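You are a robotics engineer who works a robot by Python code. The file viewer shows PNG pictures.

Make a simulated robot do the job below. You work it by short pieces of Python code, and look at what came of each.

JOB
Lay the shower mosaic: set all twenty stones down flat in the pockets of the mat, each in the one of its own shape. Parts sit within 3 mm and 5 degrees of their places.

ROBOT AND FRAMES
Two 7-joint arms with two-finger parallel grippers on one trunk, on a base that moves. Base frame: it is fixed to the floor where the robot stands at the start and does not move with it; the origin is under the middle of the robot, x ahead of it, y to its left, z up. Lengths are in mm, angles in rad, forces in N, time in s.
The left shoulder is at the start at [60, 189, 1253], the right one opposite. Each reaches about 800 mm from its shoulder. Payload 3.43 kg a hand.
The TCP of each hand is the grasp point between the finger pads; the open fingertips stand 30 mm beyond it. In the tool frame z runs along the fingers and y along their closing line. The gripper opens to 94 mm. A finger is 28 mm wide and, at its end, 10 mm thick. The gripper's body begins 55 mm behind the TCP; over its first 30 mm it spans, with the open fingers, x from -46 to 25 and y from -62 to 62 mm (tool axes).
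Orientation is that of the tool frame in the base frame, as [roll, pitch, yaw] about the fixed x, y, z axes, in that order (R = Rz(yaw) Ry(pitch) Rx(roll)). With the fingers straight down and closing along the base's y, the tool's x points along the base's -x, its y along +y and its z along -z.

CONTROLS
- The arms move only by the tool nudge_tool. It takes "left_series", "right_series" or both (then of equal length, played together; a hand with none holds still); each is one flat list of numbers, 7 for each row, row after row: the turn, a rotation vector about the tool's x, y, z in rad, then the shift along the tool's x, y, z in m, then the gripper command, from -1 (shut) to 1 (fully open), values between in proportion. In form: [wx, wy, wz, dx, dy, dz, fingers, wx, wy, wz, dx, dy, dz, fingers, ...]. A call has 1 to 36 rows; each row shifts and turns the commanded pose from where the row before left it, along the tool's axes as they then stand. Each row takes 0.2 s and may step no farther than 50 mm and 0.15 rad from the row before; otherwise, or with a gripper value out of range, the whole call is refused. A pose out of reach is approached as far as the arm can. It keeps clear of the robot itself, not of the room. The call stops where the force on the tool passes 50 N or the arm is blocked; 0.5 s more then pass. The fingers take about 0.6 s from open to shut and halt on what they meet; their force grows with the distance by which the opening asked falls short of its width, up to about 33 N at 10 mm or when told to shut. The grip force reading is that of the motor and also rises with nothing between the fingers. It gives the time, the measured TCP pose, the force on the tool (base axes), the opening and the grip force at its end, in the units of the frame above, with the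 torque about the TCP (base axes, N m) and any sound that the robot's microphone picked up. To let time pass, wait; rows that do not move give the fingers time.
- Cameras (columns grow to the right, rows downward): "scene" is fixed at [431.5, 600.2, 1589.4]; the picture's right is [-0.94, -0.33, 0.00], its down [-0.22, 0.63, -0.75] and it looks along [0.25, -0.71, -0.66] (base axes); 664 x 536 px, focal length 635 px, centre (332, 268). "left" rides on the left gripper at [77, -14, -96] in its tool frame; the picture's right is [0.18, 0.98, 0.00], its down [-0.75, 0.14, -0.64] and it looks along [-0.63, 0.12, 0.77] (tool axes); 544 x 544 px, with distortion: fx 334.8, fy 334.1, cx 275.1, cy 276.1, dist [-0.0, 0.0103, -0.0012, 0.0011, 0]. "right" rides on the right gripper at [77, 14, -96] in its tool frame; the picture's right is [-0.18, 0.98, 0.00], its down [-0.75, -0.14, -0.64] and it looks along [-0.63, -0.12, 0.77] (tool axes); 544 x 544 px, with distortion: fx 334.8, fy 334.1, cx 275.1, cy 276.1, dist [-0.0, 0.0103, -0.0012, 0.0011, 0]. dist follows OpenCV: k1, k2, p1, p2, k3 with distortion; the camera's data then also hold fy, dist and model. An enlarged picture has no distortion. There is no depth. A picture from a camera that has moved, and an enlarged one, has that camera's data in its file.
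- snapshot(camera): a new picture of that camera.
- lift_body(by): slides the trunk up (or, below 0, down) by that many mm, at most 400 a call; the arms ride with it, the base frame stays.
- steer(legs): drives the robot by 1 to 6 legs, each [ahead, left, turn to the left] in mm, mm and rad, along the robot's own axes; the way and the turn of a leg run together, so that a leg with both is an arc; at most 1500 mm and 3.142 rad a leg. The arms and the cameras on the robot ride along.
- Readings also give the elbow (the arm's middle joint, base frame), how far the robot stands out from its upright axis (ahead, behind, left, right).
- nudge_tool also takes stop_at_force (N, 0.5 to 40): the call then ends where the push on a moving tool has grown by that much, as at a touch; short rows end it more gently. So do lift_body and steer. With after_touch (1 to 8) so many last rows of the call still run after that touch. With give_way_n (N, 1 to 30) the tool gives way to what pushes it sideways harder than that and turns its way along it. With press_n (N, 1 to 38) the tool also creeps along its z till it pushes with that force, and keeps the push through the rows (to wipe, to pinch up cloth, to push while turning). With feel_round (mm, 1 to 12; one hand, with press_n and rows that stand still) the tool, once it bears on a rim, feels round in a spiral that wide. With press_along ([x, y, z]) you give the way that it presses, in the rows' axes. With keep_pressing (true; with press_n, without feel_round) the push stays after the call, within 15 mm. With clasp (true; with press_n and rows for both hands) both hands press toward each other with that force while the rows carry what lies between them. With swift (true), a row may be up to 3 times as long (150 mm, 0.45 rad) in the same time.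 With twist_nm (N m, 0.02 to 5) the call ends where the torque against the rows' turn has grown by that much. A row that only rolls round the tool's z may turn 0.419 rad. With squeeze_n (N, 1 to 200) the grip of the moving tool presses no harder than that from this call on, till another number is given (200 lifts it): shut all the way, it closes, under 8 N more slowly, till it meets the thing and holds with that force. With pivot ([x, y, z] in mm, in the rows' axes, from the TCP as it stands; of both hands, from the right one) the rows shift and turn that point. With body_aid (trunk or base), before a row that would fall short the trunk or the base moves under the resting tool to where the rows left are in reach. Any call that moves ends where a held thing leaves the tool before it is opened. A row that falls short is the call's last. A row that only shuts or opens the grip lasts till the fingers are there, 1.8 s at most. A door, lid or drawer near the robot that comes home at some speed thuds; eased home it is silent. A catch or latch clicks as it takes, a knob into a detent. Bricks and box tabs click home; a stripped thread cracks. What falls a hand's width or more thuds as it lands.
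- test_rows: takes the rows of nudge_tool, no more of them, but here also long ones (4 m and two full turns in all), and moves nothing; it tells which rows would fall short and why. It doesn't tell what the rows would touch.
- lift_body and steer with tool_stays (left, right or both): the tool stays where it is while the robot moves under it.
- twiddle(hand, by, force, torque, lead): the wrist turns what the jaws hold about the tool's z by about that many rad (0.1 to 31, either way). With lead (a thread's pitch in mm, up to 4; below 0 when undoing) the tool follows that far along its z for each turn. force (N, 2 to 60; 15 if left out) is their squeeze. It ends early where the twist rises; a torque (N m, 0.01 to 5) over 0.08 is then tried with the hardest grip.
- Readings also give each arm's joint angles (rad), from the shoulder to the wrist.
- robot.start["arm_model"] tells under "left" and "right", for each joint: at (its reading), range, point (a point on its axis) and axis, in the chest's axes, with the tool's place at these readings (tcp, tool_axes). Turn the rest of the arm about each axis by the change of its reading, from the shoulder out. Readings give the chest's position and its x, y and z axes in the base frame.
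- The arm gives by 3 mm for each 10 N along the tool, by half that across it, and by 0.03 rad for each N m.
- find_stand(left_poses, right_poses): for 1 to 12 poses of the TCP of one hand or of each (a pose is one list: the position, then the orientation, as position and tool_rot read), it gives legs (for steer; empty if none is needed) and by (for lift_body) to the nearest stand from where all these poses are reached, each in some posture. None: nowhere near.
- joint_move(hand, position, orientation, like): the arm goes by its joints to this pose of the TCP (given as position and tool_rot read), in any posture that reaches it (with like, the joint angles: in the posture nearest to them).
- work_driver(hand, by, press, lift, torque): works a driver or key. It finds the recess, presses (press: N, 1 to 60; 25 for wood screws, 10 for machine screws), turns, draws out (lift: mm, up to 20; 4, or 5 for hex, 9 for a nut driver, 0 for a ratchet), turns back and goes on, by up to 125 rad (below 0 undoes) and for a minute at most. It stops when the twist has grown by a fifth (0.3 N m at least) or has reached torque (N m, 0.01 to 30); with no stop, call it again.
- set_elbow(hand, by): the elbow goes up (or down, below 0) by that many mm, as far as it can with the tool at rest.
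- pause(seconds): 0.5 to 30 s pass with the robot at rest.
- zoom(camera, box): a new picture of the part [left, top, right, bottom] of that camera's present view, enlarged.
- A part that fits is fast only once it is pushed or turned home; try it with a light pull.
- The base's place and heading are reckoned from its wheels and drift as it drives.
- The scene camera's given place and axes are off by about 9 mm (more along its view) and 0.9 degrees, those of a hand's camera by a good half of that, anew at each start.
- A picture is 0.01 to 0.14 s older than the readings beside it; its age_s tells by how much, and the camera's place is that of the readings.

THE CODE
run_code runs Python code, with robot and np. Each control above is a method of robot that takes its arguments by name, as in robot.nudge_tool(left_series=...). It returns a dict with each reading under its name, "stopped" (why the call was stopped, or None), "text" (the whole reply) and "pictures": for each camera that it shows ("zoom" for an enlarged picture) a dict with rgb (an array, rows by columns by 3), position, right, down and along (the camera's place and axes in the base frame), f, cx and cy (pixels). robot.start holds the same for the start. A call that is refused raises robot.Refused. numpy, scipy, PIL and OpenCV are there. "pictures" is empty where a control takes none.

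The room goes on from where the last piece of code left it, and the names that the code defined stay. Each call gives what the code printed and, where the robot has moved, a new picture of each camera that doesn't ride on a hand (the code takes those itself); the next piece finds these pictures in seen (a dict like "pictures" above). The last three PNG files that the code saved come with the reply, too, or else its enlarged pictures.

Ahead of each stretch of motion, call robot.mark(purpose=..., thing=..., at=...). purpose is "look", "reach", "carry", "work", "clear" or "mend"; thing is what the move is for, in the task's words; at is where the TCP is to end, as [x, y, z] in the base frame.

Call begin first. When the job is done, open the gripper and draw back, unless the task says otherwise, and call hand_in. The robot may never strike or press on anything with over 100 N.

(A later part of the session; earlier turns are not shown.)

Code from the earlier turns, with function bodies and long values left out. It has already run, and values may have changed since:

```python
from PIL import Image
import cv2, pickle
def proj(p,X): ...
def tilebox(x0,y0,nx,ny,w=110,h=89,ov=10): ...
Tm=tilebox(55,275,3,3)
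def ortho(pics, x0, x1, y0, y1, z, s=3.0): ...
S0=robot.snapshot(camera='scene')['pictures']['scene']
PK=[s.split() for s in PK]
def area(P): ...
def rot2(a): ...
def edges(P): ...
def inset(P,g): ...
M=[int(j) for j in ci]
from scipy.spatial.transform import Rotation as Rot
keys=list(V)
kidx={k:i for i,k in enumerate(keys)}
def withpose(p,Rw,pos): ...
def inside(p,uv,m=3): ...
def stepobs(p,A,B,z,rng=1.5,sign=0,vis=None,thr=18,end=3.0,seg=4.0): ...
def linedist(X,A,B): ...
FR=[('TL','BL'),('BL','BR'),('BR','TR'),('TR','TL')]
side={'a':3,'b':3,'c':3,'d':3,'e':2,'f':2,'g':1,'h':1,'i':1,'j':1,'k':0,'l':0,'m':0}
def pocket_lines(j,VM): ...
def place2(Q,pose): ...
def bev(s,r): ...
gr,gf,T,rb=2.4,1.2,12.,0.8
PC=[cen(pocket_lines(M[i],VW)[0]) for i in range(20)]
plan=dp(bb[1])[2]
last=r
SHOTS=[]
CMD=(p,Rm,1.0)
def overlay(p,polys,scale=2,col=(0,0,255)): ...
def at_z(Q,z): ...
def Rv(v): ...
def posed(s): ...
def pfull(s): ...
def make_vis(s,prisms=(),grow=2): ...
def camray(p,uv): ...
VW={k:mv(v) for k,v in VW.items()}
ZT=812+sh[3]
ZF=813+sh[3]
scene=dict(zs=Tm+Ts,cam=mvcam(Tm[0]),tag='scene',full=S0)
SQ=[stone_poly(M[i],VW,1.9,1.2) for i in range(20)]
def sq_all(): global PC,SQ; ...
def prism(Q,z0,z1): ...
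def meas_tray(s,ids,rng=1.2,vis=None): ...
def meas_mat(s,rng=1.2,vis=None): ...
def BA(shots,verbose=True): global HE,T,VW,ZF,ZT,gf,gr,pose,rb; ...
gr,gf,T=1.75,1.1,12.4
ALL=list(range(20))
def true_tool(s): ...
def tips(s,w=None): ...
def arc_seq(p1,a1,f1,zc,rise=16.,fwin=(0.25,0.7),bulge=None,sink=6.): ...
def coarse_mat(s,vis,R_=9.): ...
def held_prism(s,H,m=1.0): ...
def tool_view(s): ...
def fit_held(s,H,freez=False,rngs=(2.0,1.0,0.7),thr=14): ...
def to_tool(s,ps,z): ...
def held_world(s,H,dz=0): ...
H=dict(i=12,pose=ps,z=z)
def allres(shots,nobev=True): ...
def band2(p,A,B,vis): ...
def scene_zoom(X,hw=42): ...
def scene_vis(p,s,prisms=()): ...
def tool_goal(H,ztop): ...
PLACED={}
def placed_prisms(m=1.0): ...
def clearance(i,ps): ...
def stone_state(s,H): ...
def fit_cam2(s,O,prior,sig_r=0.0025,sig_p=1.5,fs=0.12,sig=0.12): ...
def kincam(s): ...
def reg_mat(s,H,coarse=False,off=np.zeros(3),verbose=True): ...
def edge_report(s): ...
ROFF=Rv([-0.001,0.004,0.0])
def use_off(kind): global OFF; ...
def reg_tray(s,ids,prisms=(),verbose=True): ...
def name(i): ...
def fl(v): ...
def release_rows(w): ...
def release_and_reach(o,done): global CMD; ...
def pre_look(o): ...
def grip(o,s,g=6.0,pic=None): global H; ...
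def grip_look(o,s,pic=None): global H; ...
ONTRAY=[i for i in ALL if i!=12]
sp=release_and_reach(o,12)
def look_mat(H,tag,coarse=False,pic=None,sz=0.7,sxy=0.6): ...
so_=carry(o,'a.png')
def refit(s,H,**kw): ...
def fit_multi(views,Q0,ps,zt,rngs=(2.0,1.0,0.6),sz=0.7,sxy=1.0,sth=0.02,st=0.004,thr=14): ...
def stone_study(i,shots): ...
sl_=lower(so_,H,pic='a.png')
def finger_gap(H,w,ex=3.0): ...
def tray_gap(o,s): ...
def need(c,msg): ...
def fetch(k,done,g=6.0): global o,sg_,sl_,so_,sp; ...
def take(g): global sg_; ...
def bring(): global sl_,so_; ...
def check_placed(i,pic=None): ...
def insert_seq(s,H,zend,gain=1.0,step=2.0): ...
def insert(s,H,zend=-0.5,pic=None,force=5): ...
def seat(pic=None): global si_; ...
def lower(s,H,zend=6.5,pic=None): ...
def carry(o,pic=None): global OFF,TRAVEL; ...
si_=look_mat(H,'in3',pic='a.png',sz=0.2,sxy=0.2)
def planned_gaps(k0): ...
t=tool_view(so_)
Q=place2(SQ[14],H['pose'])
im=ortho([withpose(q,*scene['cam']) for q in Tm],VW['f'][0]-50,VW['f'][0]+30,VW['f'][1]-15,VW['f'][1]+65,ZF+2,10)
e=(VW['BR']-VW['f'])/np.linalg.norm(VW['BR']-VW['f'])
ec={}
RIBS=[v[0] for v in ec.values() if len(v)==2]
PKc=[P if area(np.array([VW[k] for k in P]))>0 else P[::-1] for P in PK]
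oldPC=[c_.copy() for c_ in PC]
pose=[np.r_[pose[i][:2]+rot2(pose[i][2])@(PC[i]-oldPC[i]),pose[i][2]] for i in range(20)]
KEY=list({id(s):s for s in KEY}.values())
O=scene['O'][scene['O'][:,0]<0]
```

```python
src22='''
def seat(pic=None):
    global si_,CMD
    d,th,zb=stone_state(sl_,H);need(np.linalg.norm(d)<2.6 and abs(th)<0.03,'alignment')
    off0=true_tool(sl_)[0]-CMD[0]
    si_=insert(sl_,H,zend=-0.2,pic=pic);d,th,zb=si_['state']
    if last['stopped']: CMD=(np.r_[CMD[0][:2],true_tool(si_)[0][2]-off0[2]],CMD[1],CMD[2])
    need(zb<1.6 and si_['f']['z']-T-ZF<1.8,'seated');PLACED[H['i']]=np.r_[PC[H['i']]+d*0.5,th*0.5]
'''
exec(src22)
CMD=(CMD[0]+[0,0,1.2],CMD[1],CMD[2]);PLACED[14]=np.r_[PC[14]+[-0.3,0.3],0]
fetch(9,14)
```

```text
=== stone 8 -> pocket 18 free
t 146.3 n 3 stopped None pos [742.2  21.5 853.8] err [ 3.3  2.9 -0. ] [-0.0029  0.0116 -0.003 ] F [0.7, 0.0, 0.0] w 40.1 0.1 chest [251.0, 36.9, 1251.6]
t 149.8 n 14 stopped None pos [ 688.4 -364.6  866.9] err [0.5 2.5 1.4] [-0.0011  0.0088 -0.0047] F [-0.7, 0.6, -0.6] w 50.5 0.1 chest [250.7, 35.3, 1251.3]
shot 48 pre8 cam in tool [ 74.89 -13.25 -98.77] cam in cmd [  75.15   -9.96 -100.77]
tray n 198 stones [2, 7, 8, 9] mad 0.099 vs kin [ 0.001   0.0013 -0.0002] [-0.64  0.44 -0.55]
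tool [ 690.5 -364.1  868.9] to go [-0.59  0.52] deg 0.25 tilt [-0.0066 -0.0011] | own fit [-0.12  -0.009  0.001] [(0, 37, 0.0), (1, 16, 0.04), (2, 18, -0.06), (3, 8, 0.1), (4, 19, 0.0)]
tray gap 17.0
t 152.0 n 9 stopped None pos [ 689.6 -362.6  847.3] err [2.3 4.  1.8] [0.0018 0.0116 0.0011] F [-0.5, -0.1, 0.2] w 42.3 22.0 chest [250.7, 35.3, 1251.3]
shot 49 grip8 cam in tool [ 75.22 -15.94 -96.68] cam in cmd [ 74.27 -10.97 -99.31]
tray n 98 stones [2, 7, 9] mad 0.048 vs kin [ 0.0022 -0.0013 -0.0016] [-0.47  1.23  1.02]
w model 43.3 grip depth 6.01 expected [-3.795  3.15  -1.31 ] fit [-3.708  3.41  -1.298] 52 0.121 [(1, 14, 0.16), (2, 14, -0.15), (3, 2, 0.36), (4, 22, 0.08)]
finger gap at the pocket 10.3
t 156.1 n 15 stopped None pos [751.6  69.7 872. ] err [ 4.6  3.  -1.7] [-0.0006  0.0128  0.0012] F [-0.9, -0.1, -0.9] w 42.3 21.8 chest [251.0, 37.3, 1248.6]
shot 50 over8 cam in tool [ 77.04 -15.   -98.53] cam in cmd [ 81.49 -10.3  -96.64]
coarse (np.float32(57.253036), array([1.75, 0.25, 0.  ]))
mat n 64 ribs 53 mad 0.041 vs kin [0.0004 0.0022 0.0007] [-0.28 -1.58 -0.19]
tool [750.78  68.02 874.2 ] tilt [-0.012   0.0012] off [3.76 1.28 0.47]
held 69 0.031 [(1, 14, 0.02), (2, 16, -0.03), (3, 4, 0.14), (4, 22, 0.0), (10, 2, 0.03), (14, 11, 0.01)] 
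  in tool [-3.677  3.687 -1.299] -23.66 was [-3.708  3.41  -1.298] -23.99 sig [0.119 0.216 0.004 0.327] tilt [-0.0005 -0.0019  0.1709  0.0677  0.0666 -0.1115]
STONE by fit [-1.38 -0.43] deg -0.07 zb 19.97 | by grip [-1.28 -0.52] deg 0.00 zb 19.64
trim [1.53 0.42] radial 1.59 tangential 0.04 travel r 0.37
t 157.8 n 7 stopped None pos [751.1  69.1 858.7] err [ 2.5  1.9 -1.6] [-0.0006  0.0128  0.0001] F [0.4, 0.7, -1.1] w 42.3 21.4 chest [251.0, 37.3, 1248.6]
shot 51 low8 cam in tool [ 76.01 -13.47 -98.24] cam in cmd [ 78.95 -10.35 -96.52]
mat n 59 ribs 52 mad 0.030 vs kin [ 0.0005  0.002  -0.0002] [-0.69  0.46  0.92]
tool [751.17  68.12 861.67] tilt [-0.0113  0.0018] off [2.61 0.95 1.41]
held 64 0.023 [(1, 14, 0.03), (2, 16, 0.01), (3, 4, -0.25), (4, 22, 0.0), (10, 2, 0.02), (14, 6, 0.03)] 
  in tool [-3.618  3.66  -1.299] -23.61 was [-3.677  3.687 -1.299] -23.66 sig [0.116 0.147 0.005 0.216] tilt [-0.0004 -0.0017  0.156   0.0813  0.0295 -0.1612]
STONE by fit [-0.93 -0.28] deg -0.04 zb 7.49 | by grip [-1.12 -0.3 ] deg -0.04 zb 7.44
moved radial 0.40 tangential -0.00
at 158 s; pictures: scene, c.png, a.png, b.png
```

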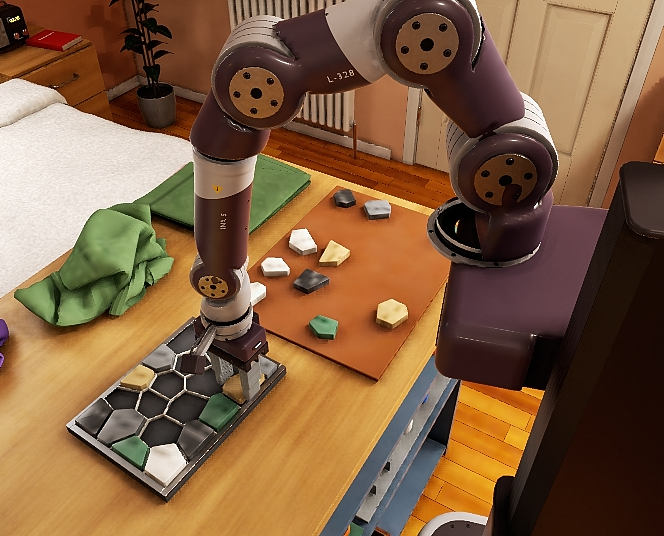

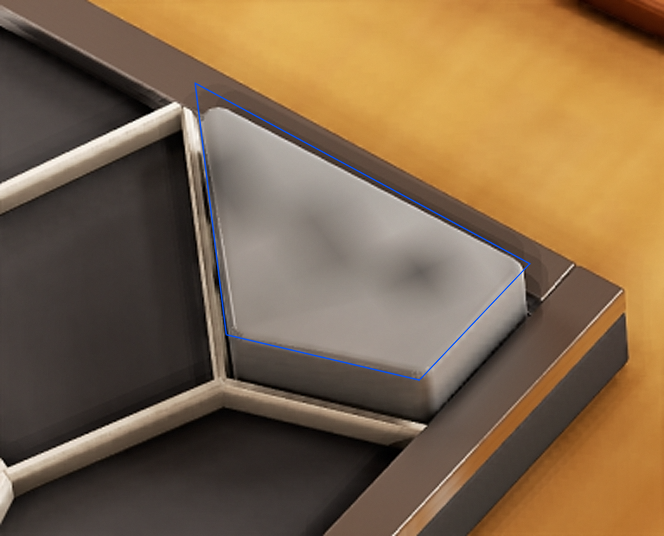

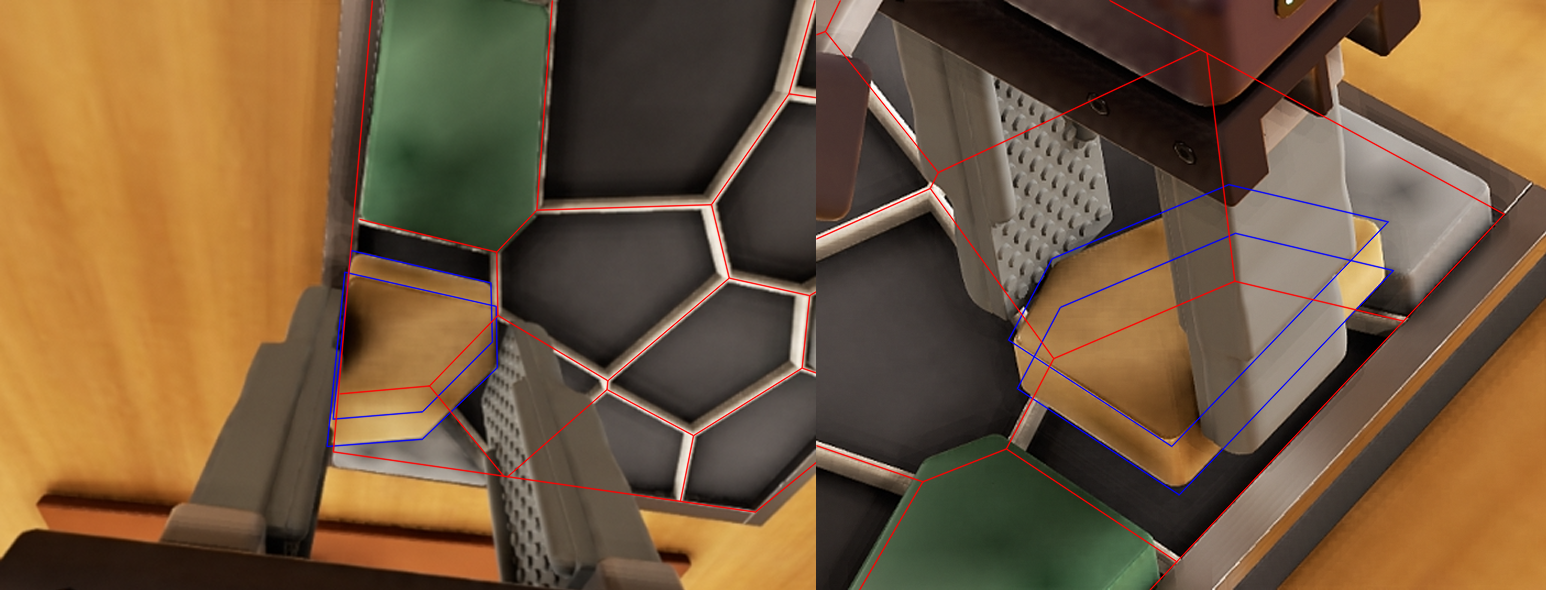

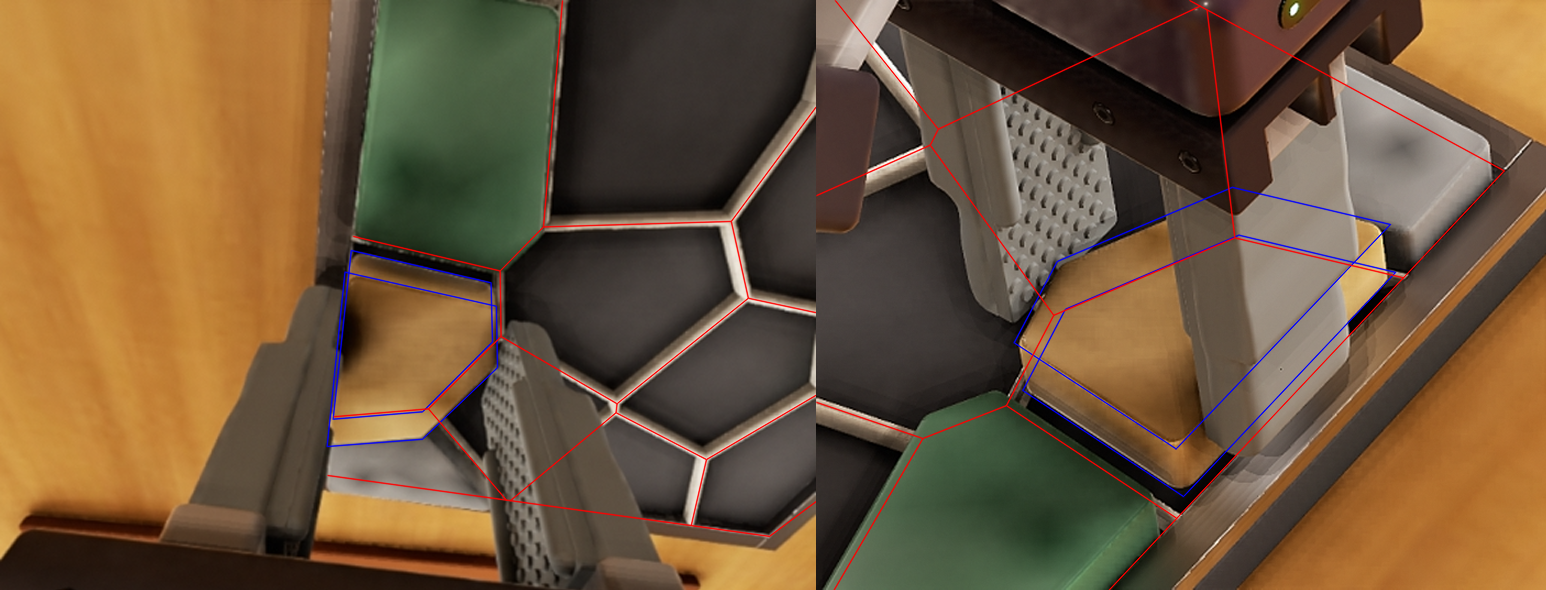

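```python
def update_roff(n=6):
    global ROFF
    E=[Rot.from_matrix(true_tool(s)[1]@s['cmd'][1].T).as_rotvec() for s in SHOTS[-n:] if 'cam' in s]
    e=np.mean(E,0);ROFF=Rv([e[0],e[1],0]);print('ROFF',e.round(4))
seat();KEY+=[sp,so_];update_roff(5);fetch(10,8)
```

```text
from [-1.12 -0.3 ] deg -0.04 zb 7.44
t 159.8 n 7 stopped stopped in row 7 (left hand): the force on the tool changed by as much as was asked; the commanded pose now lies on the row's line, as far along as the tool got pos [751.5  69.4 853.2] err [2.2 2.  0.6] [ 0.0013  0.0123 -0.0004] F [-0.2, -0.5, 0.0] w 42.3 21.6 chest [250.9, 37.4, 1248.5]
shot 52 in8 cam in tool [ 77.47 -13.41 -98.39] cam in cmd [ 80.2  -10.64 -98.95]
mat n 53 ribs 46 mad 0.041 vs kin [ 0.0003  0.0025 -0.0007] [-0.85 -1.17  0.08]
tool [751.75  68.07 855.56] tilt [-0.012   0.0027] off [2.41 0.69 2.94]
held 54 0.026 [(1, 14, 0.03), (2, 14, -0.03), (3, 2, 0.49), (4, 22, 0.01), (10, 2, -0.02)] 
  in tool [-3.661  3.651 -1.301] -23.58 was [-3.677  3.687 -1.299] -23.66 sig [0.116 0.113 0.005 0.159] tilt [-0.0014 -0.0009  0.151  -0.0196 -0.0527  0.0144]
STONE by fit [-0.37 -0.34] deg -0.16 zb 1.41 | by grip [-0.56 -0.31] deg -0.03 zb 1.33
ROFF [ 0.0001  0.0138 -0.0012]
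=== stone 2 -> pocket 4 free
t 160.6 n 3 stopped None pos [752.1  70.4 852.7] err [ 2.8  3.  -1.4] [ 0.0018  0.0142 -0.0004] F [-0.5, -0.8, 0.6] w 48.0 0.0 chest [251.0, 37.3, 1248.6]
t 164.2 n 14 stopped None pos [ 791.6 -299.9  865.1] err [2.8 2.5 0.1] [ 0.0039  0.0109 -0.0019] F [-0.2, 0.7, 0.0] w 52.4 0.1 chest [250.6, 35.7, 1247.4]
shot 53 pre2 cam in tool [ 78.08 -14.13 -97.09] cam in cmd [ 77.23  -9.65 -98.  ]
tray n 187 stones [1, 2, 4, 7] mad 0.052 vs kin [-0.0016  0.0014 -0.0012] [ 0.15 -0.62 -0.32]
tool [ 791.6 -299.9  865.9] to go [-0.45  0.73] deg 0.15 tilt [ 0.0007 -0.0011] | own fit [-0.008 -0.04  -0.002] [(0, 22, 0.0), (1, 22, 0.0), (2, 9, 0.1), (3, 37, -0.0), (4, 16, 0.05)]
tray gap 17.5
t 166.4 n 9 stopped None pos [ 789.7 -298.1  846.3] err [ 1.4  3.6 -1.8] [0.0041 0.0152 0.0064] F [0.8, -0.7, 0.5] w 44.7 20.9 chest [250.6, 35.6, 1247.4]
shot 54 grip2 cam in tool [ 75.15 -13.32 -97.32] cam in cmd [ 75.64  -9.59 -96.6 ]
tray n 70 stones [1, 4, 7] mad 0.050 vs kin [-0.0035  0.0011 -0.0005] [-0.68  0.34  1.23]
w model 45.9 grip depth 6.03 expected [-0.259  3.24   1.829] fit [0.438 3.058 1.83 ] 67 0.05 [(0, 18, -0.0), (1, 16, 0.04), (2, 9, 0.24), (3, 8, 0.05), (4, 16, 0.06)]
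finger gap at the pocket 19.6
t 170.7 n 20 stopped None pos [871.1   3.7 872.6] err [ 2.5  4.4 -1.4] [0.0006 0.0079 0.001 ] F [-0.1, -0.3, -1.6] w 44.7 21.0 chest [251.6, 37.6, 1249.4]
shot 55 over2 cam in tool [ 76.87 -15.   -97.87] cam in cmd [ 71.83 -17.14 -96.4 ]
coarse (np.float32(46.850136), array([-0.5,  1. ,  0. ]))
mat n 35 ribs 18 mad 0.087 vs kin [-0.0002  0.0009 -0.001 ] [-0.18 -0.11  0.15]
tool [871.33   3.88 874.49] tilt [ 0.008  -0.0002] off [2.76 4.56 0.47]
held 84 0.067 [(0, 18, -0.1), (1, 16, 0.29), (2, 9, 0.02), (3, 8, -0.01), (4, 16, 0.09), (10, 7, 0.02), (13, 2, -0.02), (14, 8, -0.05)] 
  in tool [0.688 3.082 1.827] -23.82 was [0.438 3.058 1.83 ] -23.97 sig [0.069 0.101 0.003 0.161] tilt [ 0.0025  0.0006  0.1071 -0.0545  0.2878  0.0913]
STONE by fit [-1.26  2.76] deg -0.14 zb 20.08 | by grip [-1.11  3.  ] deg 0.05 zb 19.92
trim [ 1.12 -1.76] radial 1.07 tangential -1.79 travel r 0.28
t 172.2 n 7 stopped None pos [873.5   3.  858.7] err [ 3.8  5.5 -1.7] [ 0.0006  0.0079 -0.0014] F [0.4, 0.2, -0.1] w 44.7 20.9 chest [251.8, 37.7, 1249.4]
shot 56 low2 cam in tool [ 78.5  -14.7  -95.88] cam in cmd [ 72.15 -17.61 -94.08]
mat n 23 ribs 10 mad 0.025 vs kin [ 0.0008  0.0011 -0.0008] [-0.83 -0.8   2.74]
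tool [872.45   1.12 861.3 ] tilt [0.0067 0.0014] off [2.75 3.57 0.86]
held 76 0.092 [(0, 18, 0.01), (1, 16, -0.1), (2, 9, 0.09), (3, 8, -0.02), (4, 16, 0.6), (10, 7, 0.09), (13, 2, -0.01)] 
  in tool [0.437 2.908 1.837] -24.52 was [0.688 3.082 1.827] -23.82 sig [0.079 0.116 0.004 0.16 ] tilt [ 3.000e-04  1.000e-04  9.430e-02  1.105e-01  2.753e-01 -2.377e-01]
STONE by fit [-0.28  0.32] deg 0.29 zb 6.18 | by grip [-0.09  0.05] deg -0.28 zb 6.88
moved radial 1.04 tangential -2.79
at 172 s; pictures: scene, c.png, a.png, b.png
```

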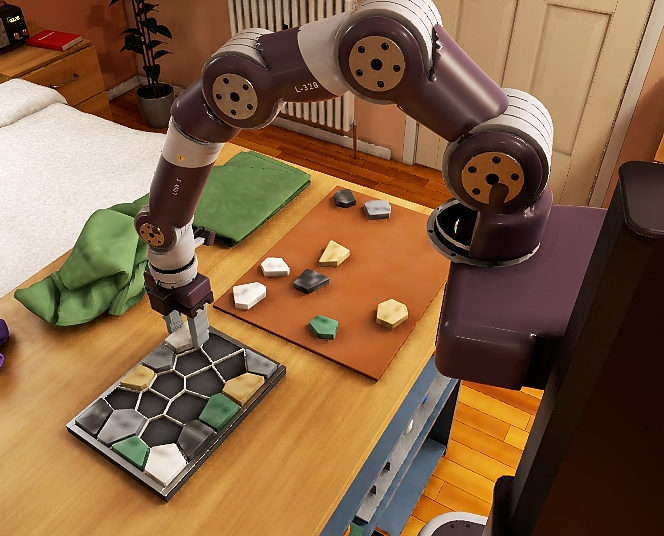

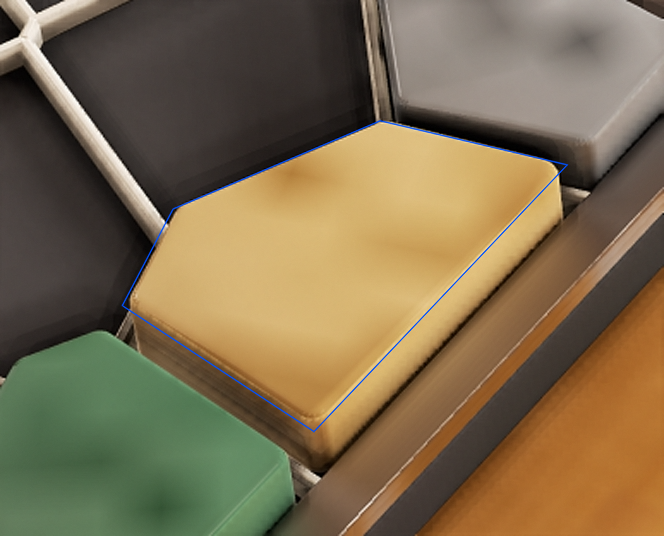

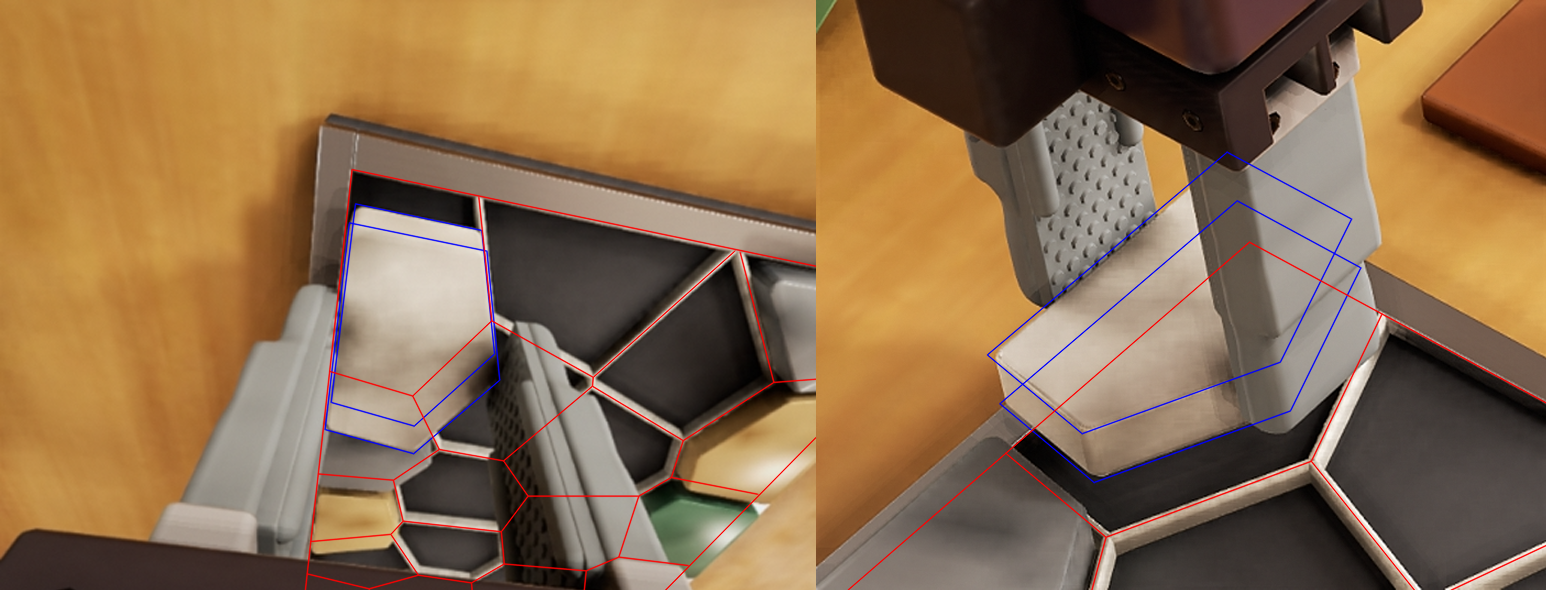

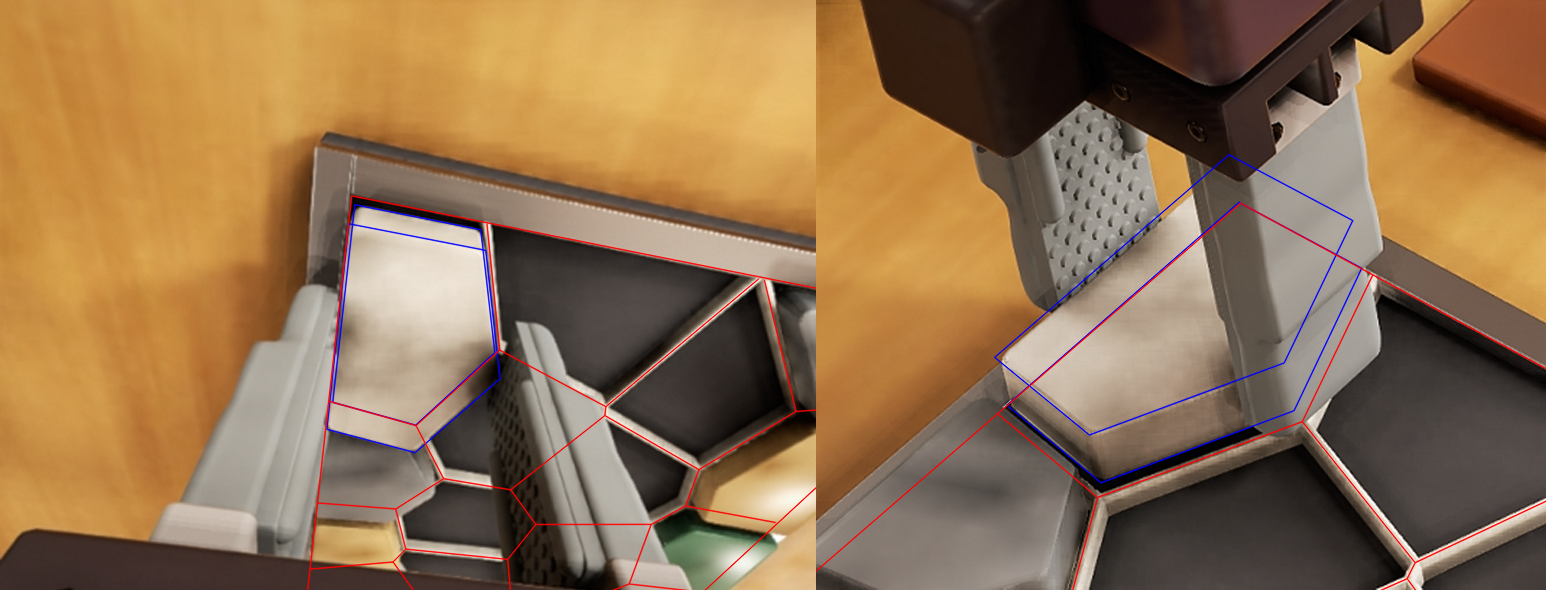

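```python
H['pose'][2]=1.831;H['z']=-24.0
seat('a.png')
src23='''
def top_obs(p,Q,zt,rng,vis,thr=18):
    N,D,l=edges(Q);out=[]
    for k in range(len(Q)):
        A,B=Q[k],Q[(k+1)%len(Q)]
        if l[k]<9: continue
        s=(p['position'][:2]@N[k]-D[k])/(p['position'][2]-zt)
        if s>-0.12 or s<-1.5: continue
        o=-N[k]*bev(s,rb)
        for uv in stepobs(p,A+o,B+o,zt,rng,vis=vis,thr=thr,end=3.5,seg=4.0): out.append((N[k],s,uv))
    return out
def meas_placed(s,ids,rng=1.0,vis=None):
    out=[]
    for i in ids:
        N0=pocket_lines(M[i],VW)[1]@rot2(PLACED[i][2]).T;Q=place2(SQ[i],PLACED[i]);P=PKc[M[i]]
        for p in posed(s):
            c3=at_z(Q,ZF+T)
            if (((c3-p['position'])@np.asarray(p['along']))<20).any() or not inside(p,proj(p,c3),-150).any(): continue
            for n,sl,uv in top_obs(p,Q,ZF+T,rng,vis):
                k=int(np.argmax(N0@n));a,b=P[k],P[(k+1)%len(P)]
                out.append((20+i,kidx[a],kidx[b],0,len(ec[frozenset((a,b))])==1,sl,*camray(p,uv)))
    return np.array(out,float).reshape(-1,9)
def obs_res(O,Rc,pos,Vv,POS,CEN,zt,zf,T_,g_r,g_f,r_b):
    i=O[:,0].astype(int);stn=i>=0;A=Vv[O[:,1].astype(int)];B=Vv[O[:,2].astype(int)]
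    if (i>=20).any():
        POS=np.r_[POS,[PLACED.get(k,np.zeros(3)) for k in range(20)]];CEN=np.r_[CEN,CEN]
    z=np.where(stn,np.where(i>=20,zf+T_,zt)-T_*O[:,3],zf+O[:,3]);d=O[:,6:9]@Rc;t=(z-pos[2])/d[:,2];X=pos[:2]+d[:,:2]*t[:,None]
    P=POS[i];D=X-P[:,:2];c,s=np.cos(P[:,2]),np.sin(P[:,2])
    X=np.where(stn[:,None],np.stack([c*D[:,0]+s*D[:,1],-s*D[:,0]+c*D[:,1]],1)+CEN[i],X)
    return linedist(X,A,B)+stn*(np.where(O[:,4],g_f,g_r)+bev(O[:,5],r_b)),t
PV={}
def refine_placed(i,shots,verbose=True):
    """pose of a laid stone from its top silhouettes in registered pictures: (shot, visibility) pairs"""
    Vv=np.array([VW[k] for k in keys]);x0=np.r_[PC[i],0];x=PLACED[i].copy()
    for rng in(1.3,0.7):
        PLACED[i]=x.copy();Os=[(s,meas_placed(s,[i],rng,v)) for s,v in shots];Os=[(s,O) for s,O in Os if len(O)]
        if not Os: return
        grp=np.concatenate([O[:,1]+100*n for n,(s,O) in enumerate(Os)]);wt=np.array([min(1,np.sqrt(3/(grp==g).sum())) for g in grp])
        def f(y):
            PLACED[i]=y;return np.concatenate([obs_res(O,*s['cam'],Vv,np.array(pose),np.array(PC),ZT,ZF,T,gr,gf,rb)[0] for s,O in Os])
        Pw=np.diag([1/0.5,1/0.5,1/0.008])
        for it in range(12):
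            r=f(x);w=wt/np.sqrt(1+(r/(0.15*max(1,3*0.7**it)))**2)/0.2;J=np.stack([(f(x+np.eye(3)[k]*1e-5)-r)/1e-5 for k in range(3)],1)*w[:,None]
            Hs=J.T@J+Pw@Pw;x=x-np.linalg.solve(Hs,J.T@(r*w)+Pw@Pw@(x-x0))
    r=f(x);PLACED[i]=x
    if verbose: print('laid',i,'off',(x[:2]-PC[i]).round(2),'deg %.2f'%np.degrees(x[2]),'edges',len(np.unique(grp)),'mad %.2f'%np.median(abs(r)),'worst edge %.2f'%max(abs(np.median(r[grp==g])) for g in np.unique(grp)),'sig',np.sqrt(np.diag(np.linalg.inv(Hs)))[:2].round(2))
def reg_mat(s,H,coarse=False,off=np.zeros(3),verbose=True):
    Rn,pn=kincam(s);s['cam']=(Rn,pn+off);ids=[i for i in PLACED if not H or i!=H['i']];s['laid']=ids;s['Hh']=dict(H) if H else None
    def hp(): return [held_prism(s,H)] if H else []
    def pp(): return [prism(place2(inset(SQ[i],-0.3),PLACED[i]),ZF+T-0.3,ZF+4) for i in ids]
    for rng in(2.5,1.5,0.8,0.7):
        s['O']=np.r_[meas_mat(s,rng,make_vis(s,hp()+pp())),meas_placed(s,ids,min(rng,2.0),make_vis(s,hp()))];m,x=fit_cam2(s,s['O'],(Rn,pn),sig_p=1.0,sig=0.15)
    O=s['O']
    if verbose: print('mat n',len(O),'ribs',int(((O[:,0]<0)&(O[:,3]<3)).sum()),'laid',int((O[:,0]>=20).sum()),'mad %.3f'%m,'vs kin',x[:3].round(4),x[3:].round(2))
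    s['kin']=True;s['wt']=150/0.06;return x
def old_views(i):
    out=[]
    for s in SHOTS:
        if i in s.get('laid',[]) and s['tag'][:3] in('ove','low'): out.append((s,make_vis(s,[held_prism(s,s['Hh'])] if s['Hh'] else [])))
    return out
'''
exec(src23)
seq_ids=[o_['i'] for o_ in plan]
for s in SHOTS:
    if s['tag'][:4]=='over' and 'H' in s:
        s['Hh']=s['H'];s['laid']=seq_ids[:seq_ids.index(s['H']['i'])]
for i in seq_ids[:10]: refine_placed(i,old_views(i))
for s in(so_,sl_,si_):
    before=stone_state(s,H);cam0=s['cam'];reg_mat(s,H);print(before,stone_state(s,H))
```

```text
from [-0.09  0.05] deg -0.03 zb 6.70
t 173.6 n 6 stopped None pos [871.2   2.1 852.4] err [ 1.5  4.6 -1.1] [-0.0027  0.0108 -0.0025] F [0.4, -1.2, 3.3] w 44.7 21.5 chest [251.1, 37.5, 1249.5]
shot 57 in2 cam in tool [ 76.36 -15.9  -98.89] cam in cmd [ 71.08 -16.97 -97.98]
mat n 25 ribs 12 mad 0.016 vs kin [-0.0003  0.0004 -0.0009] [ 0.22 -1.66  0.51]
tool [872.87   1.12 855.78] tilt [ 0.0051 -0.0023] off [3.18 3.57 2.23]
held 74 0.041 [(0, 18, -0.04), (1, 16, 0.04), (2, 9, -0.71), (3, 8, -0.0), (4, 16, 0.04), (10, 7, 0.02)] 
  in tool [0.393 3.066 1.83 ] -24.06 was [0.688 3.082 1.831] -24.0 sig [0.063 0.107 0.003 0.134] tilt [ 0.002  -0.0003  0.0626  0.0691  0.1391 -0.1318]
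STONE by fit [0.27 0.23] deg -0.06 zb 1.11 | by grip [ 0.28 -0.08] deg 0.02 zb 1.17
laid 12 off [-0.77 -0.06] deg 0.01 edges 7 mad 0.17 worst edge 0.91 sig [0.1  0.09]
laid 11 off [0.69 0.67] deg -0.02 edges 10 mad 0.35 worst edge 0.80 sig [0.08 0.1 ]
laid 13 off [0.04 0.18] deg -0.19 edges 3 mad 0.09 worst edge 0.30 sig [0.16 0.11]
laid 3 off [-0.57  0.01] deg 0.23 edges 2 mad 0.04 worst edge 0.04 sig [0.15 0.14]
laid 17 off [ 0.66 -0.07] deg -0.00 edges 5 mad 0.09 worst edge 0.67 sig [0.11 0.1 ]
laid 18 off [0.27 0.98] deg -0.03 edges 1 mad 0.10 worst edge 0.10 sig [0.48 0.2 ]
laid 5 off [-0.19  0.56] deg 0.01 edges 4 mad 0.01 worst edge 0.82 sig [0.12 0.12]
laid 15 off [0.44 0.27] deg 0.09 edges 2 mad 0.04 worst edge 0.05 sig [0.18 0.11]
laid 14 off [-0.03 -0.11] deg 0.23 edges 1 mad 0.20 worst edge 0.04 sig [0.48 0.2 ]
laid 8 off [-0.29 -0.07] deg -0.03 edges 2 mad 0.04 worst edge 0.04 sig [0.19 0.13]
mat n 76 ribs 19 laid 39 mad 0.039 vs kin [ 0.0001  0.0016 -0.0008] [-0.06 -0.14  0.1 ]
(array([-1.15194267,  2.75572444]), np.float64(0.0019393942180743196), np.float64(19.893293459639153)) (array([-1.13678167,  2.75901734]), np.float64(0.0021937351513718895), np.float64(19.853417667246617))
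mat n 49 ribs 10 laid 26 mad 0.059 vs kin [0.0008 0.0015 0.001 ] [-0.98  0.12  1.8 ]
(array([-0.09152469,  0.05047025]), np.float64(-0.0004857051785407407), np.float64(6.697764570188724)) (array([-0.42719269,  0.98590338]), np.float64(0.0013630219011919742), np.float64(5.75357657605889))
mat n 46 ribs 13 laid 18 mad 0.037 vs kin [-0.0016 -0.0005 -0.0002] [-0.26 -0.46 -0.41]
(array([ 0.27515701, -0.08385956]), np.float64(0.0004274324833746235), np.float64(1.1711690459812871)) (array([-0.14874478,  0.95586452]), np.float64(0.0011201118158670198), np.float64(0.15285388970517033))
at 174 s; pictures: scene, a.png
```

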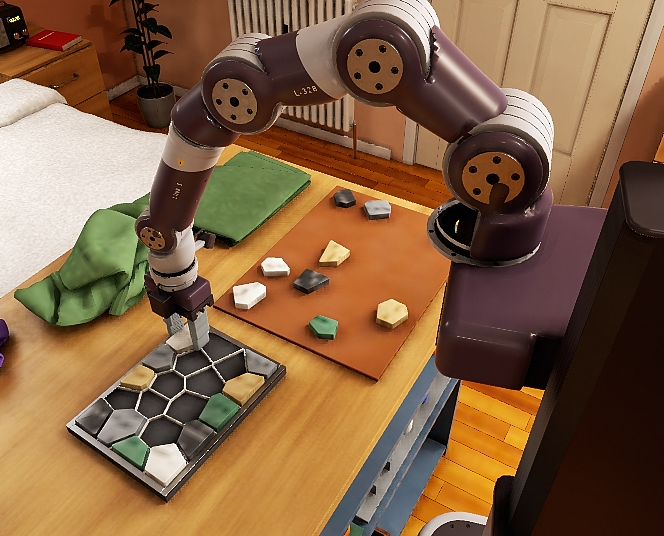

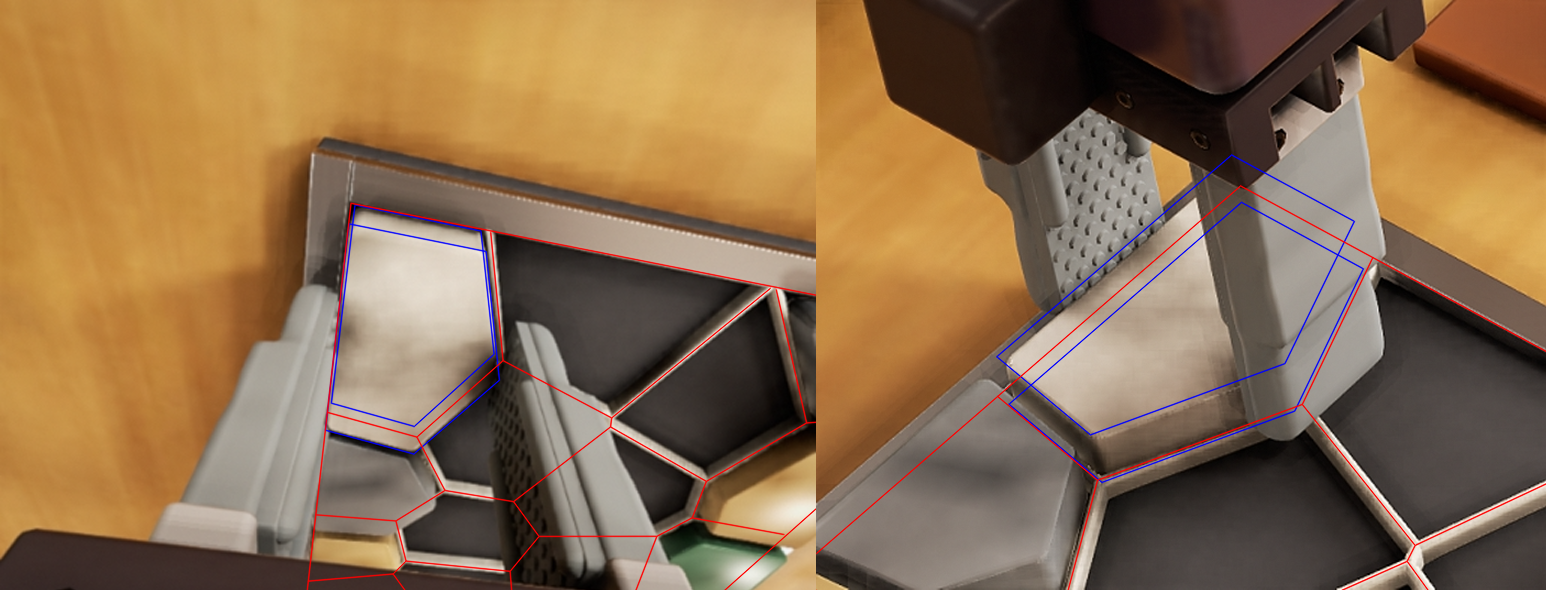

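```python
update_roff(5)
o=plan[11];sp=release_and_reach(o,2);need(sp is not None,'reach')
def scene_mat():
    t=dict(zs=tilebox(60,305,3,3,w=90,h=73,ov=12),cam=scene['cam'],tag='scenemat',full=S0);return t
sm=scene_mat()
def show_mat(sm,name,ids=None):
    c=np.mean([VW[k] for k in('TL','TR','BL','BR')],0);S=3.2;x1,y1=c[0]+135,c[1]+160
    im=ortho(posed(sm),c[0]-135,x1,c[1]-160,y1,ZF+T-0.6,S)
    for i in (ids or PLACED):
        Q=place2(SQ[i],np.r_[PC[i],0]);cv2.polylines(im,[(np.stack([(y1-Q[:,1]),(x1-Q[:,0])],1)*S*16).round().astype(np.int32)],True,(0,60,255),1,cv2.LINE_AA,4)
    Image.fromarray(im).save(name)
show_mat(sm,'a.png')
Image.fromarray(overlay(pfull(sp),[at_z(place2(SQ[i],pose[i]),ZT) for i in ONTRAY],1)).save('b.png')
ZF0,T0=ZF,T;P0={i:PLACED[i].copy() for i in PLACED}
views={i:old_views(i)+[(sm,None)] for i in PLACED}
for dz in(-1.5,-1.0,-0.5,0,0.5):
    tot=[]
    for i in PLACED:
        ZF=ZF0+dz;PLACED[i]=np.r_[PC[i],0];refine_placed(i,views[i],False)
        for s,v in views[i]:
            O=meas_placed(s,[i],1.0,v)
            if len(O): tot+=list(obs_res(O,*s['cam'],np.array([VW[k] for k in keys]),np.array(pose),np.array(PC),ZT,ZF,T,gr,gf,rb)[0])
    print(dz,len(tot),'mad %.3f mean %.3f'%(np.median(np.abs(tot)),np.median(tot)),'mean off',np.mean([PLACED[i][:2]-PC[i] for i in PLACED],0).round(2))
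ZF=ZF0;PLACED.update(P0)
```

```text
ROFF [-0.0007  0.0102 -0.0006]
t 174.8 n 3 stopped None pos [872.8   2.1 851.6] err [ 3.1  4.6 -1.9] [-0.0002  0.005   0.0006] F [0.1, -0.4, -0.9] w 50.0 0.0 chest [251.7, 37.8, 1249.4]
t 177.5 n 13 stopped None pos [ 713.1 -294.4  864.1] err [ 2.7  4.6 -1.9] [0.0033 0.0108 0.0004] F [1.4, 0.2, -0.2] w 54.4 0.1 chest [251.6, 35.8, 1250.0]
shot 58 pre7 cam in tool [ 77.79 -14.58 -97.92] cam in cmd [ 73.51 -18.26 -95.53]
tray n 163 stones [1, 6, 7] mad 0.046 vs kin [ 0.0028  0.0005 -0.    ] [-0.81  0.89  0.58]
tool [ 712.2 -293.7  866.7] to go [ 0.81 -2.35] deg 0.03 tilt [0.0005 0.0071] | own fit [0.021 0.005 0.001] [(0, 27, 0.05), (1, 42, 0.04), (2, 20, 0.1), (3, 24, 0.0)]
-1.5 381 mad 0.200 mean 0.150 mean off [ 0.16 -0.13]
-1.0 412 mad 0.200 mean 0.100 mean off [ 0.04 -0.17]
-0.5 472 mad 0.200 mean 0.100 mean off [ 0.12 -0.05]
0 506 mad 0.200 mean 0.100 mean off [-0.11  0.07]
0.5 518 mad 0.100 mean -0.050 mean off [-0.21  0.14]
at 178 s; pictures: scene, a.png, b.png
```

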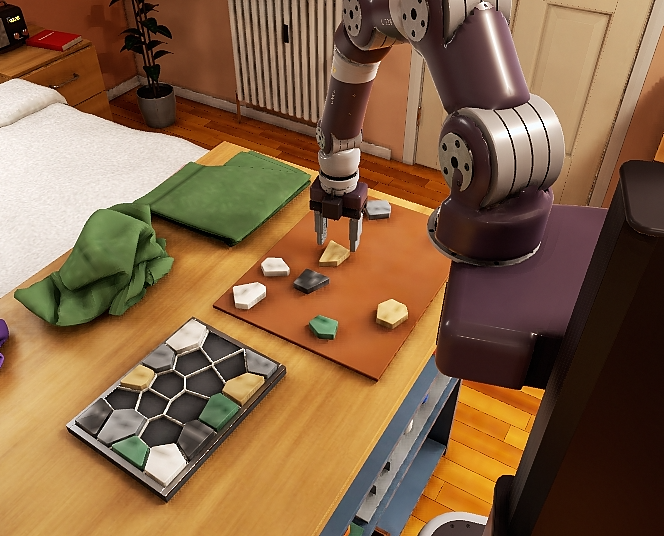

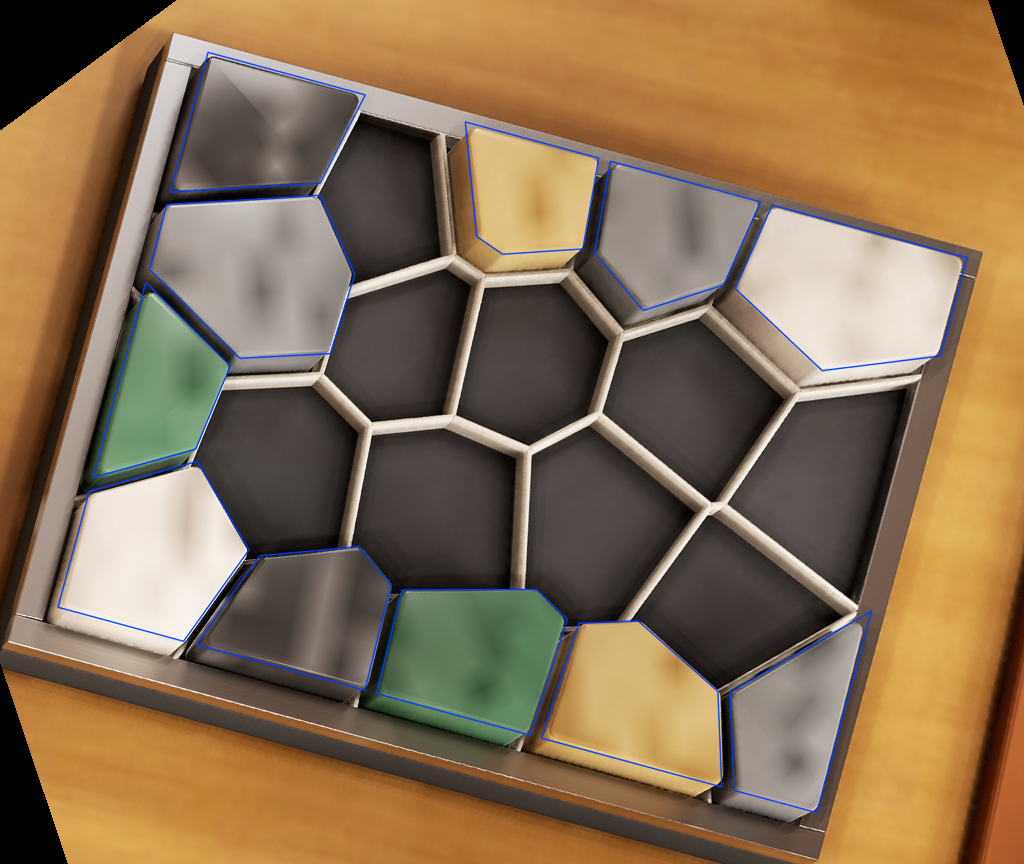

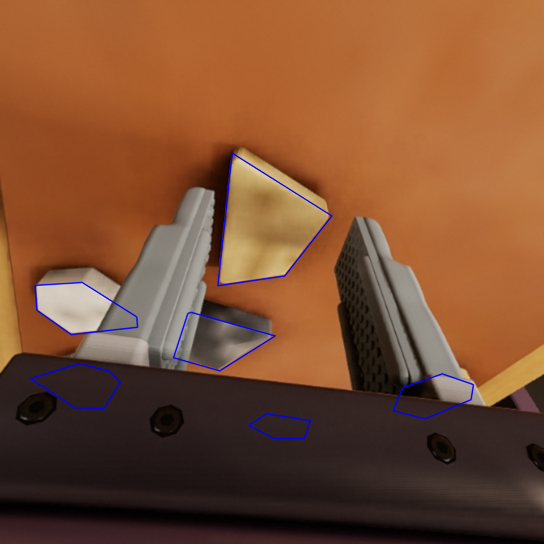

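```python
for dz in(0.3,0.6,0.9,1.2,1.6):
    tot=[]
    for i in PLACED:
        ZF=ZF0+dz;PLACED[i]=np.r_[PC[i],0];refine_placed(i,views[i],False)
        for s,v in views[i]:
            O=meas_placed(s,[i],1.0,v)
            if len(O): tot+=list(obs_res(O,*s['cam'],np.array([VW[k] for k in keys]),np.array(pose),np.array(PC),ZT,ZF,T,gr,gf,rb)[0])
    print(dz,len(tot),'robust %.3f mean %.3f'%(np.mean(np.minimum(np.abs(tot),0.4)),np.mean(np.clip(tot,-.4,.4))),'mean off',np.mean([PLACED[i][:2]-PC[i] for i in PLACED],0).round(2))
ZF=ZF0;PLACED.update(P0)
```

```text
0.3 531 robust 0.169 mean 0.060 mean off [-0.19  0.15]
0.6 519 robust 0.161 mean -0.041 mean off [-0.25  0.15]
0.9 534 robust 0.189 mean -0.096 mean off [-0.35  0.09]
1.2 484 robust 0.186 mean -0.115 mean off [-0.43  0.12]
1.6 433 robust 0.212 mean -0.120 mean off [-0.22  0.11]
at 178 s; pictures: none, as the robot has not moved
```

```python
DL=0.45
src23=src23.replace("at_z(Q,ZF+T)","at_z(Q,ZF+T+DL)").replace("top_obs(p,Q,ZF+T,","top_obs(p,Q,ZF+T+DL,").replace("np.where(i>=20,zf+T_,zt)","np.where(i>=20,zf+T_+DL,zt)").replace("ZF+T-0.3","ZF+T")
keepP=dict(PLACED);exec(src23)
src22=src22.replace("zend=-0.2","zend=0.1").replace("zb<1.6","zb<2.0").replace("ZF<1.8","ZF<2.2");exec(src22)
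SM=[sm]
for i in PLACED: PLACED[i]=np.r_[PC[i],0];refine_placed(i,old_views(i)+[(sm,None)])
take(6.0)
```

```text
laid 12 off [-0.94 -0.06] deg -0.34 edges 10 mad 0.11 worst edge 0.29 sig [0.07 0.07]
laid 11 off [0.24 0.62] deg -0.06 edges 14 mad 0.21 worst edge 0.76 sig [0.07 0.07]
laid 13 off [-0.17  0.14] deg 0.06 edges 4 mad 0.04 worst edge 0.66 sig [0.13 0.1 ]
laid 3 off [-0.19 -0.53] deg 0.09 edges 5 mad 0.05 worst edge 0.52 sig [0.11 0.09]
laid 17 off [-0.05  0.27] deg 0.14 edges 7 mad 0.33 worst edge 0.57 sig [0.15 0.09]
laid 18 off [-0.57  0.53] deg -0.02 edges 3 mad 0.09 worst edge 0.15 sig [0.12 0.11]
laid 5 off [-0.46 -0.06] deg -0.06 edges 6 mad 0.04 worst edge 0.55 sig [0.1  0.07]
laid 15 off [ 0.3  -0.27] deg 0.14 edges 6 mad 0.06 worst edge 0.60 sig [0.12 0.07]
laid 14 off [0.11 0.42] deg 0.30 edges 2 mad 0.19 worst edge 0.25 sig [0.48 0.17]
laid 8 off [-0.12 -0.5 ] deg -0.17 edges 7 mad 0.04 worst edge 0.39 sig [0.09 0.07]
laid 2 off [-0.38  1.01] deg -0.02 edges 2 mad 0.05 worst edge 0.06 sig [0.12 0.12]
tray gap 57.5
t 179.7 n 9 stopped None pos [ 713.3 -296.6  846.8] err [ 2.   4.7 -1.5] [ 0.0063  0.0118 -0.0021] F [-0.4, -0.9, -0.2] w 44.8 18.4 chest [251.6, 35.6, 1250.0]
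shot 59 grip7 cam in tool [ 75.46 -14.82 -98.75] cam in cmd [ 71.37 -17.8  -96.59]
tray n 26 stones [1, 6] mad 0.034 vs kin [-0.0007  0.0029 -0.0016] [-0.11  0.07 -0.73]
w model 46.3 grip depth 6.26 expected [-10.572   4.516  -2.875] fit [-11.142   4.529  -2.875] 68 0.014 [(0, 30, 0.0), (1, 2, -0.08), (2, 20, -0.01), (3, 16, -0.01)]
finger gap at the pocket 17.2
t 183.7 n 18 stopped None pos [813.    6.8 873.8] err [ 4.5  3.1 -0.1] [ 0.0006  0.0088 -0.001 ] F [0.7, 0.5, -0.6] w 44.8 18.1 chest [250.7, 37.2, 1247.3]
shot 60 over7 cam in tool [ 76.38 -14.38 -97.  ] cam in cmd [ 72.03  -9.98 -97.49]
mat n 124 ribs 70 laid 51 mad 0.064 vs kin [0.0021 0.0017 0.0013] [ 0.8  -0.66  0.24]
tool [814.49   6.71 874.69] tilt [-0.0018  0.0036] off [5.98 2.99 0.75]
held 82 0.051 [(0, 30, -0.06), (1, 2, 0.0), (2, 20, -0.05), (3, 16, 0.05), (10, 12, -0.01), (11, 2, 0.12)] 
  in tool [-11.285   4.465  -2.877] -23.94 was [-11.142   4.529  -2.875] -23.74 sig [0.205 0.096 0.004 0.263] tilt [-0.0013  0.0009  0.0211  0.0277  0.0395  0.0164]
STONE by fit [2.63 0.05] deg -0.09 zb 20.09 | by grip [2.45 0.07] deg 0.03 zb 20.28
trim [-1.62 -0.07] radial -1.62 tangential -0.00 travel r 0.34
t 185.3 n 7 stopped None pos [809.6   8.  859.2] err [ 2.7  4.3 -1.2] [ 0.0001  0.011  -0.0015] F [0.2, 0.4, -0.5] w 44.8 18.6 chest [250.8, 37.3, 1247.3]
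shot 61 low7 cam in tool [ 77.02 -13.59 -98.23] cam in cmd [ 74.53  -8.3  -97.9 ]
mat n 77 ribs 38 laid 38 mad 0.041 vs kin [-0.001  -0.0001 -0.0019] [ 0.42 -1.79  0.28]
tool [810.8   7.2 861.8] tilt [ 0.0015 -0.0003] off [3.91 3.55 1.45]
held 81 0.052 [(0, 30, 0.03), (1, 2, -0.02), (2, 20, 0.05), (3, 16, -0.05), (10, 12, -0.01), (11, 1, -0.09)] 
  in tool [-11.383   4.45   -2.877] -23.97 was [-11.285   4.465  -2.877] -23.94 sig [0.153 0.089 0.004 0.194] tilt [-0.0007 -0.0002  0.0578 -0.0893 -0.139  -0.0187]
STONE by fit [-0.89  0.42] deg -0.17 zb 7.23 | by grip [-0.97  0.43] deg -0.19 zb 7.26
moved radial -3.67 tangential 0.64
at 185 s; pictures: scene, a.png, b.png
```

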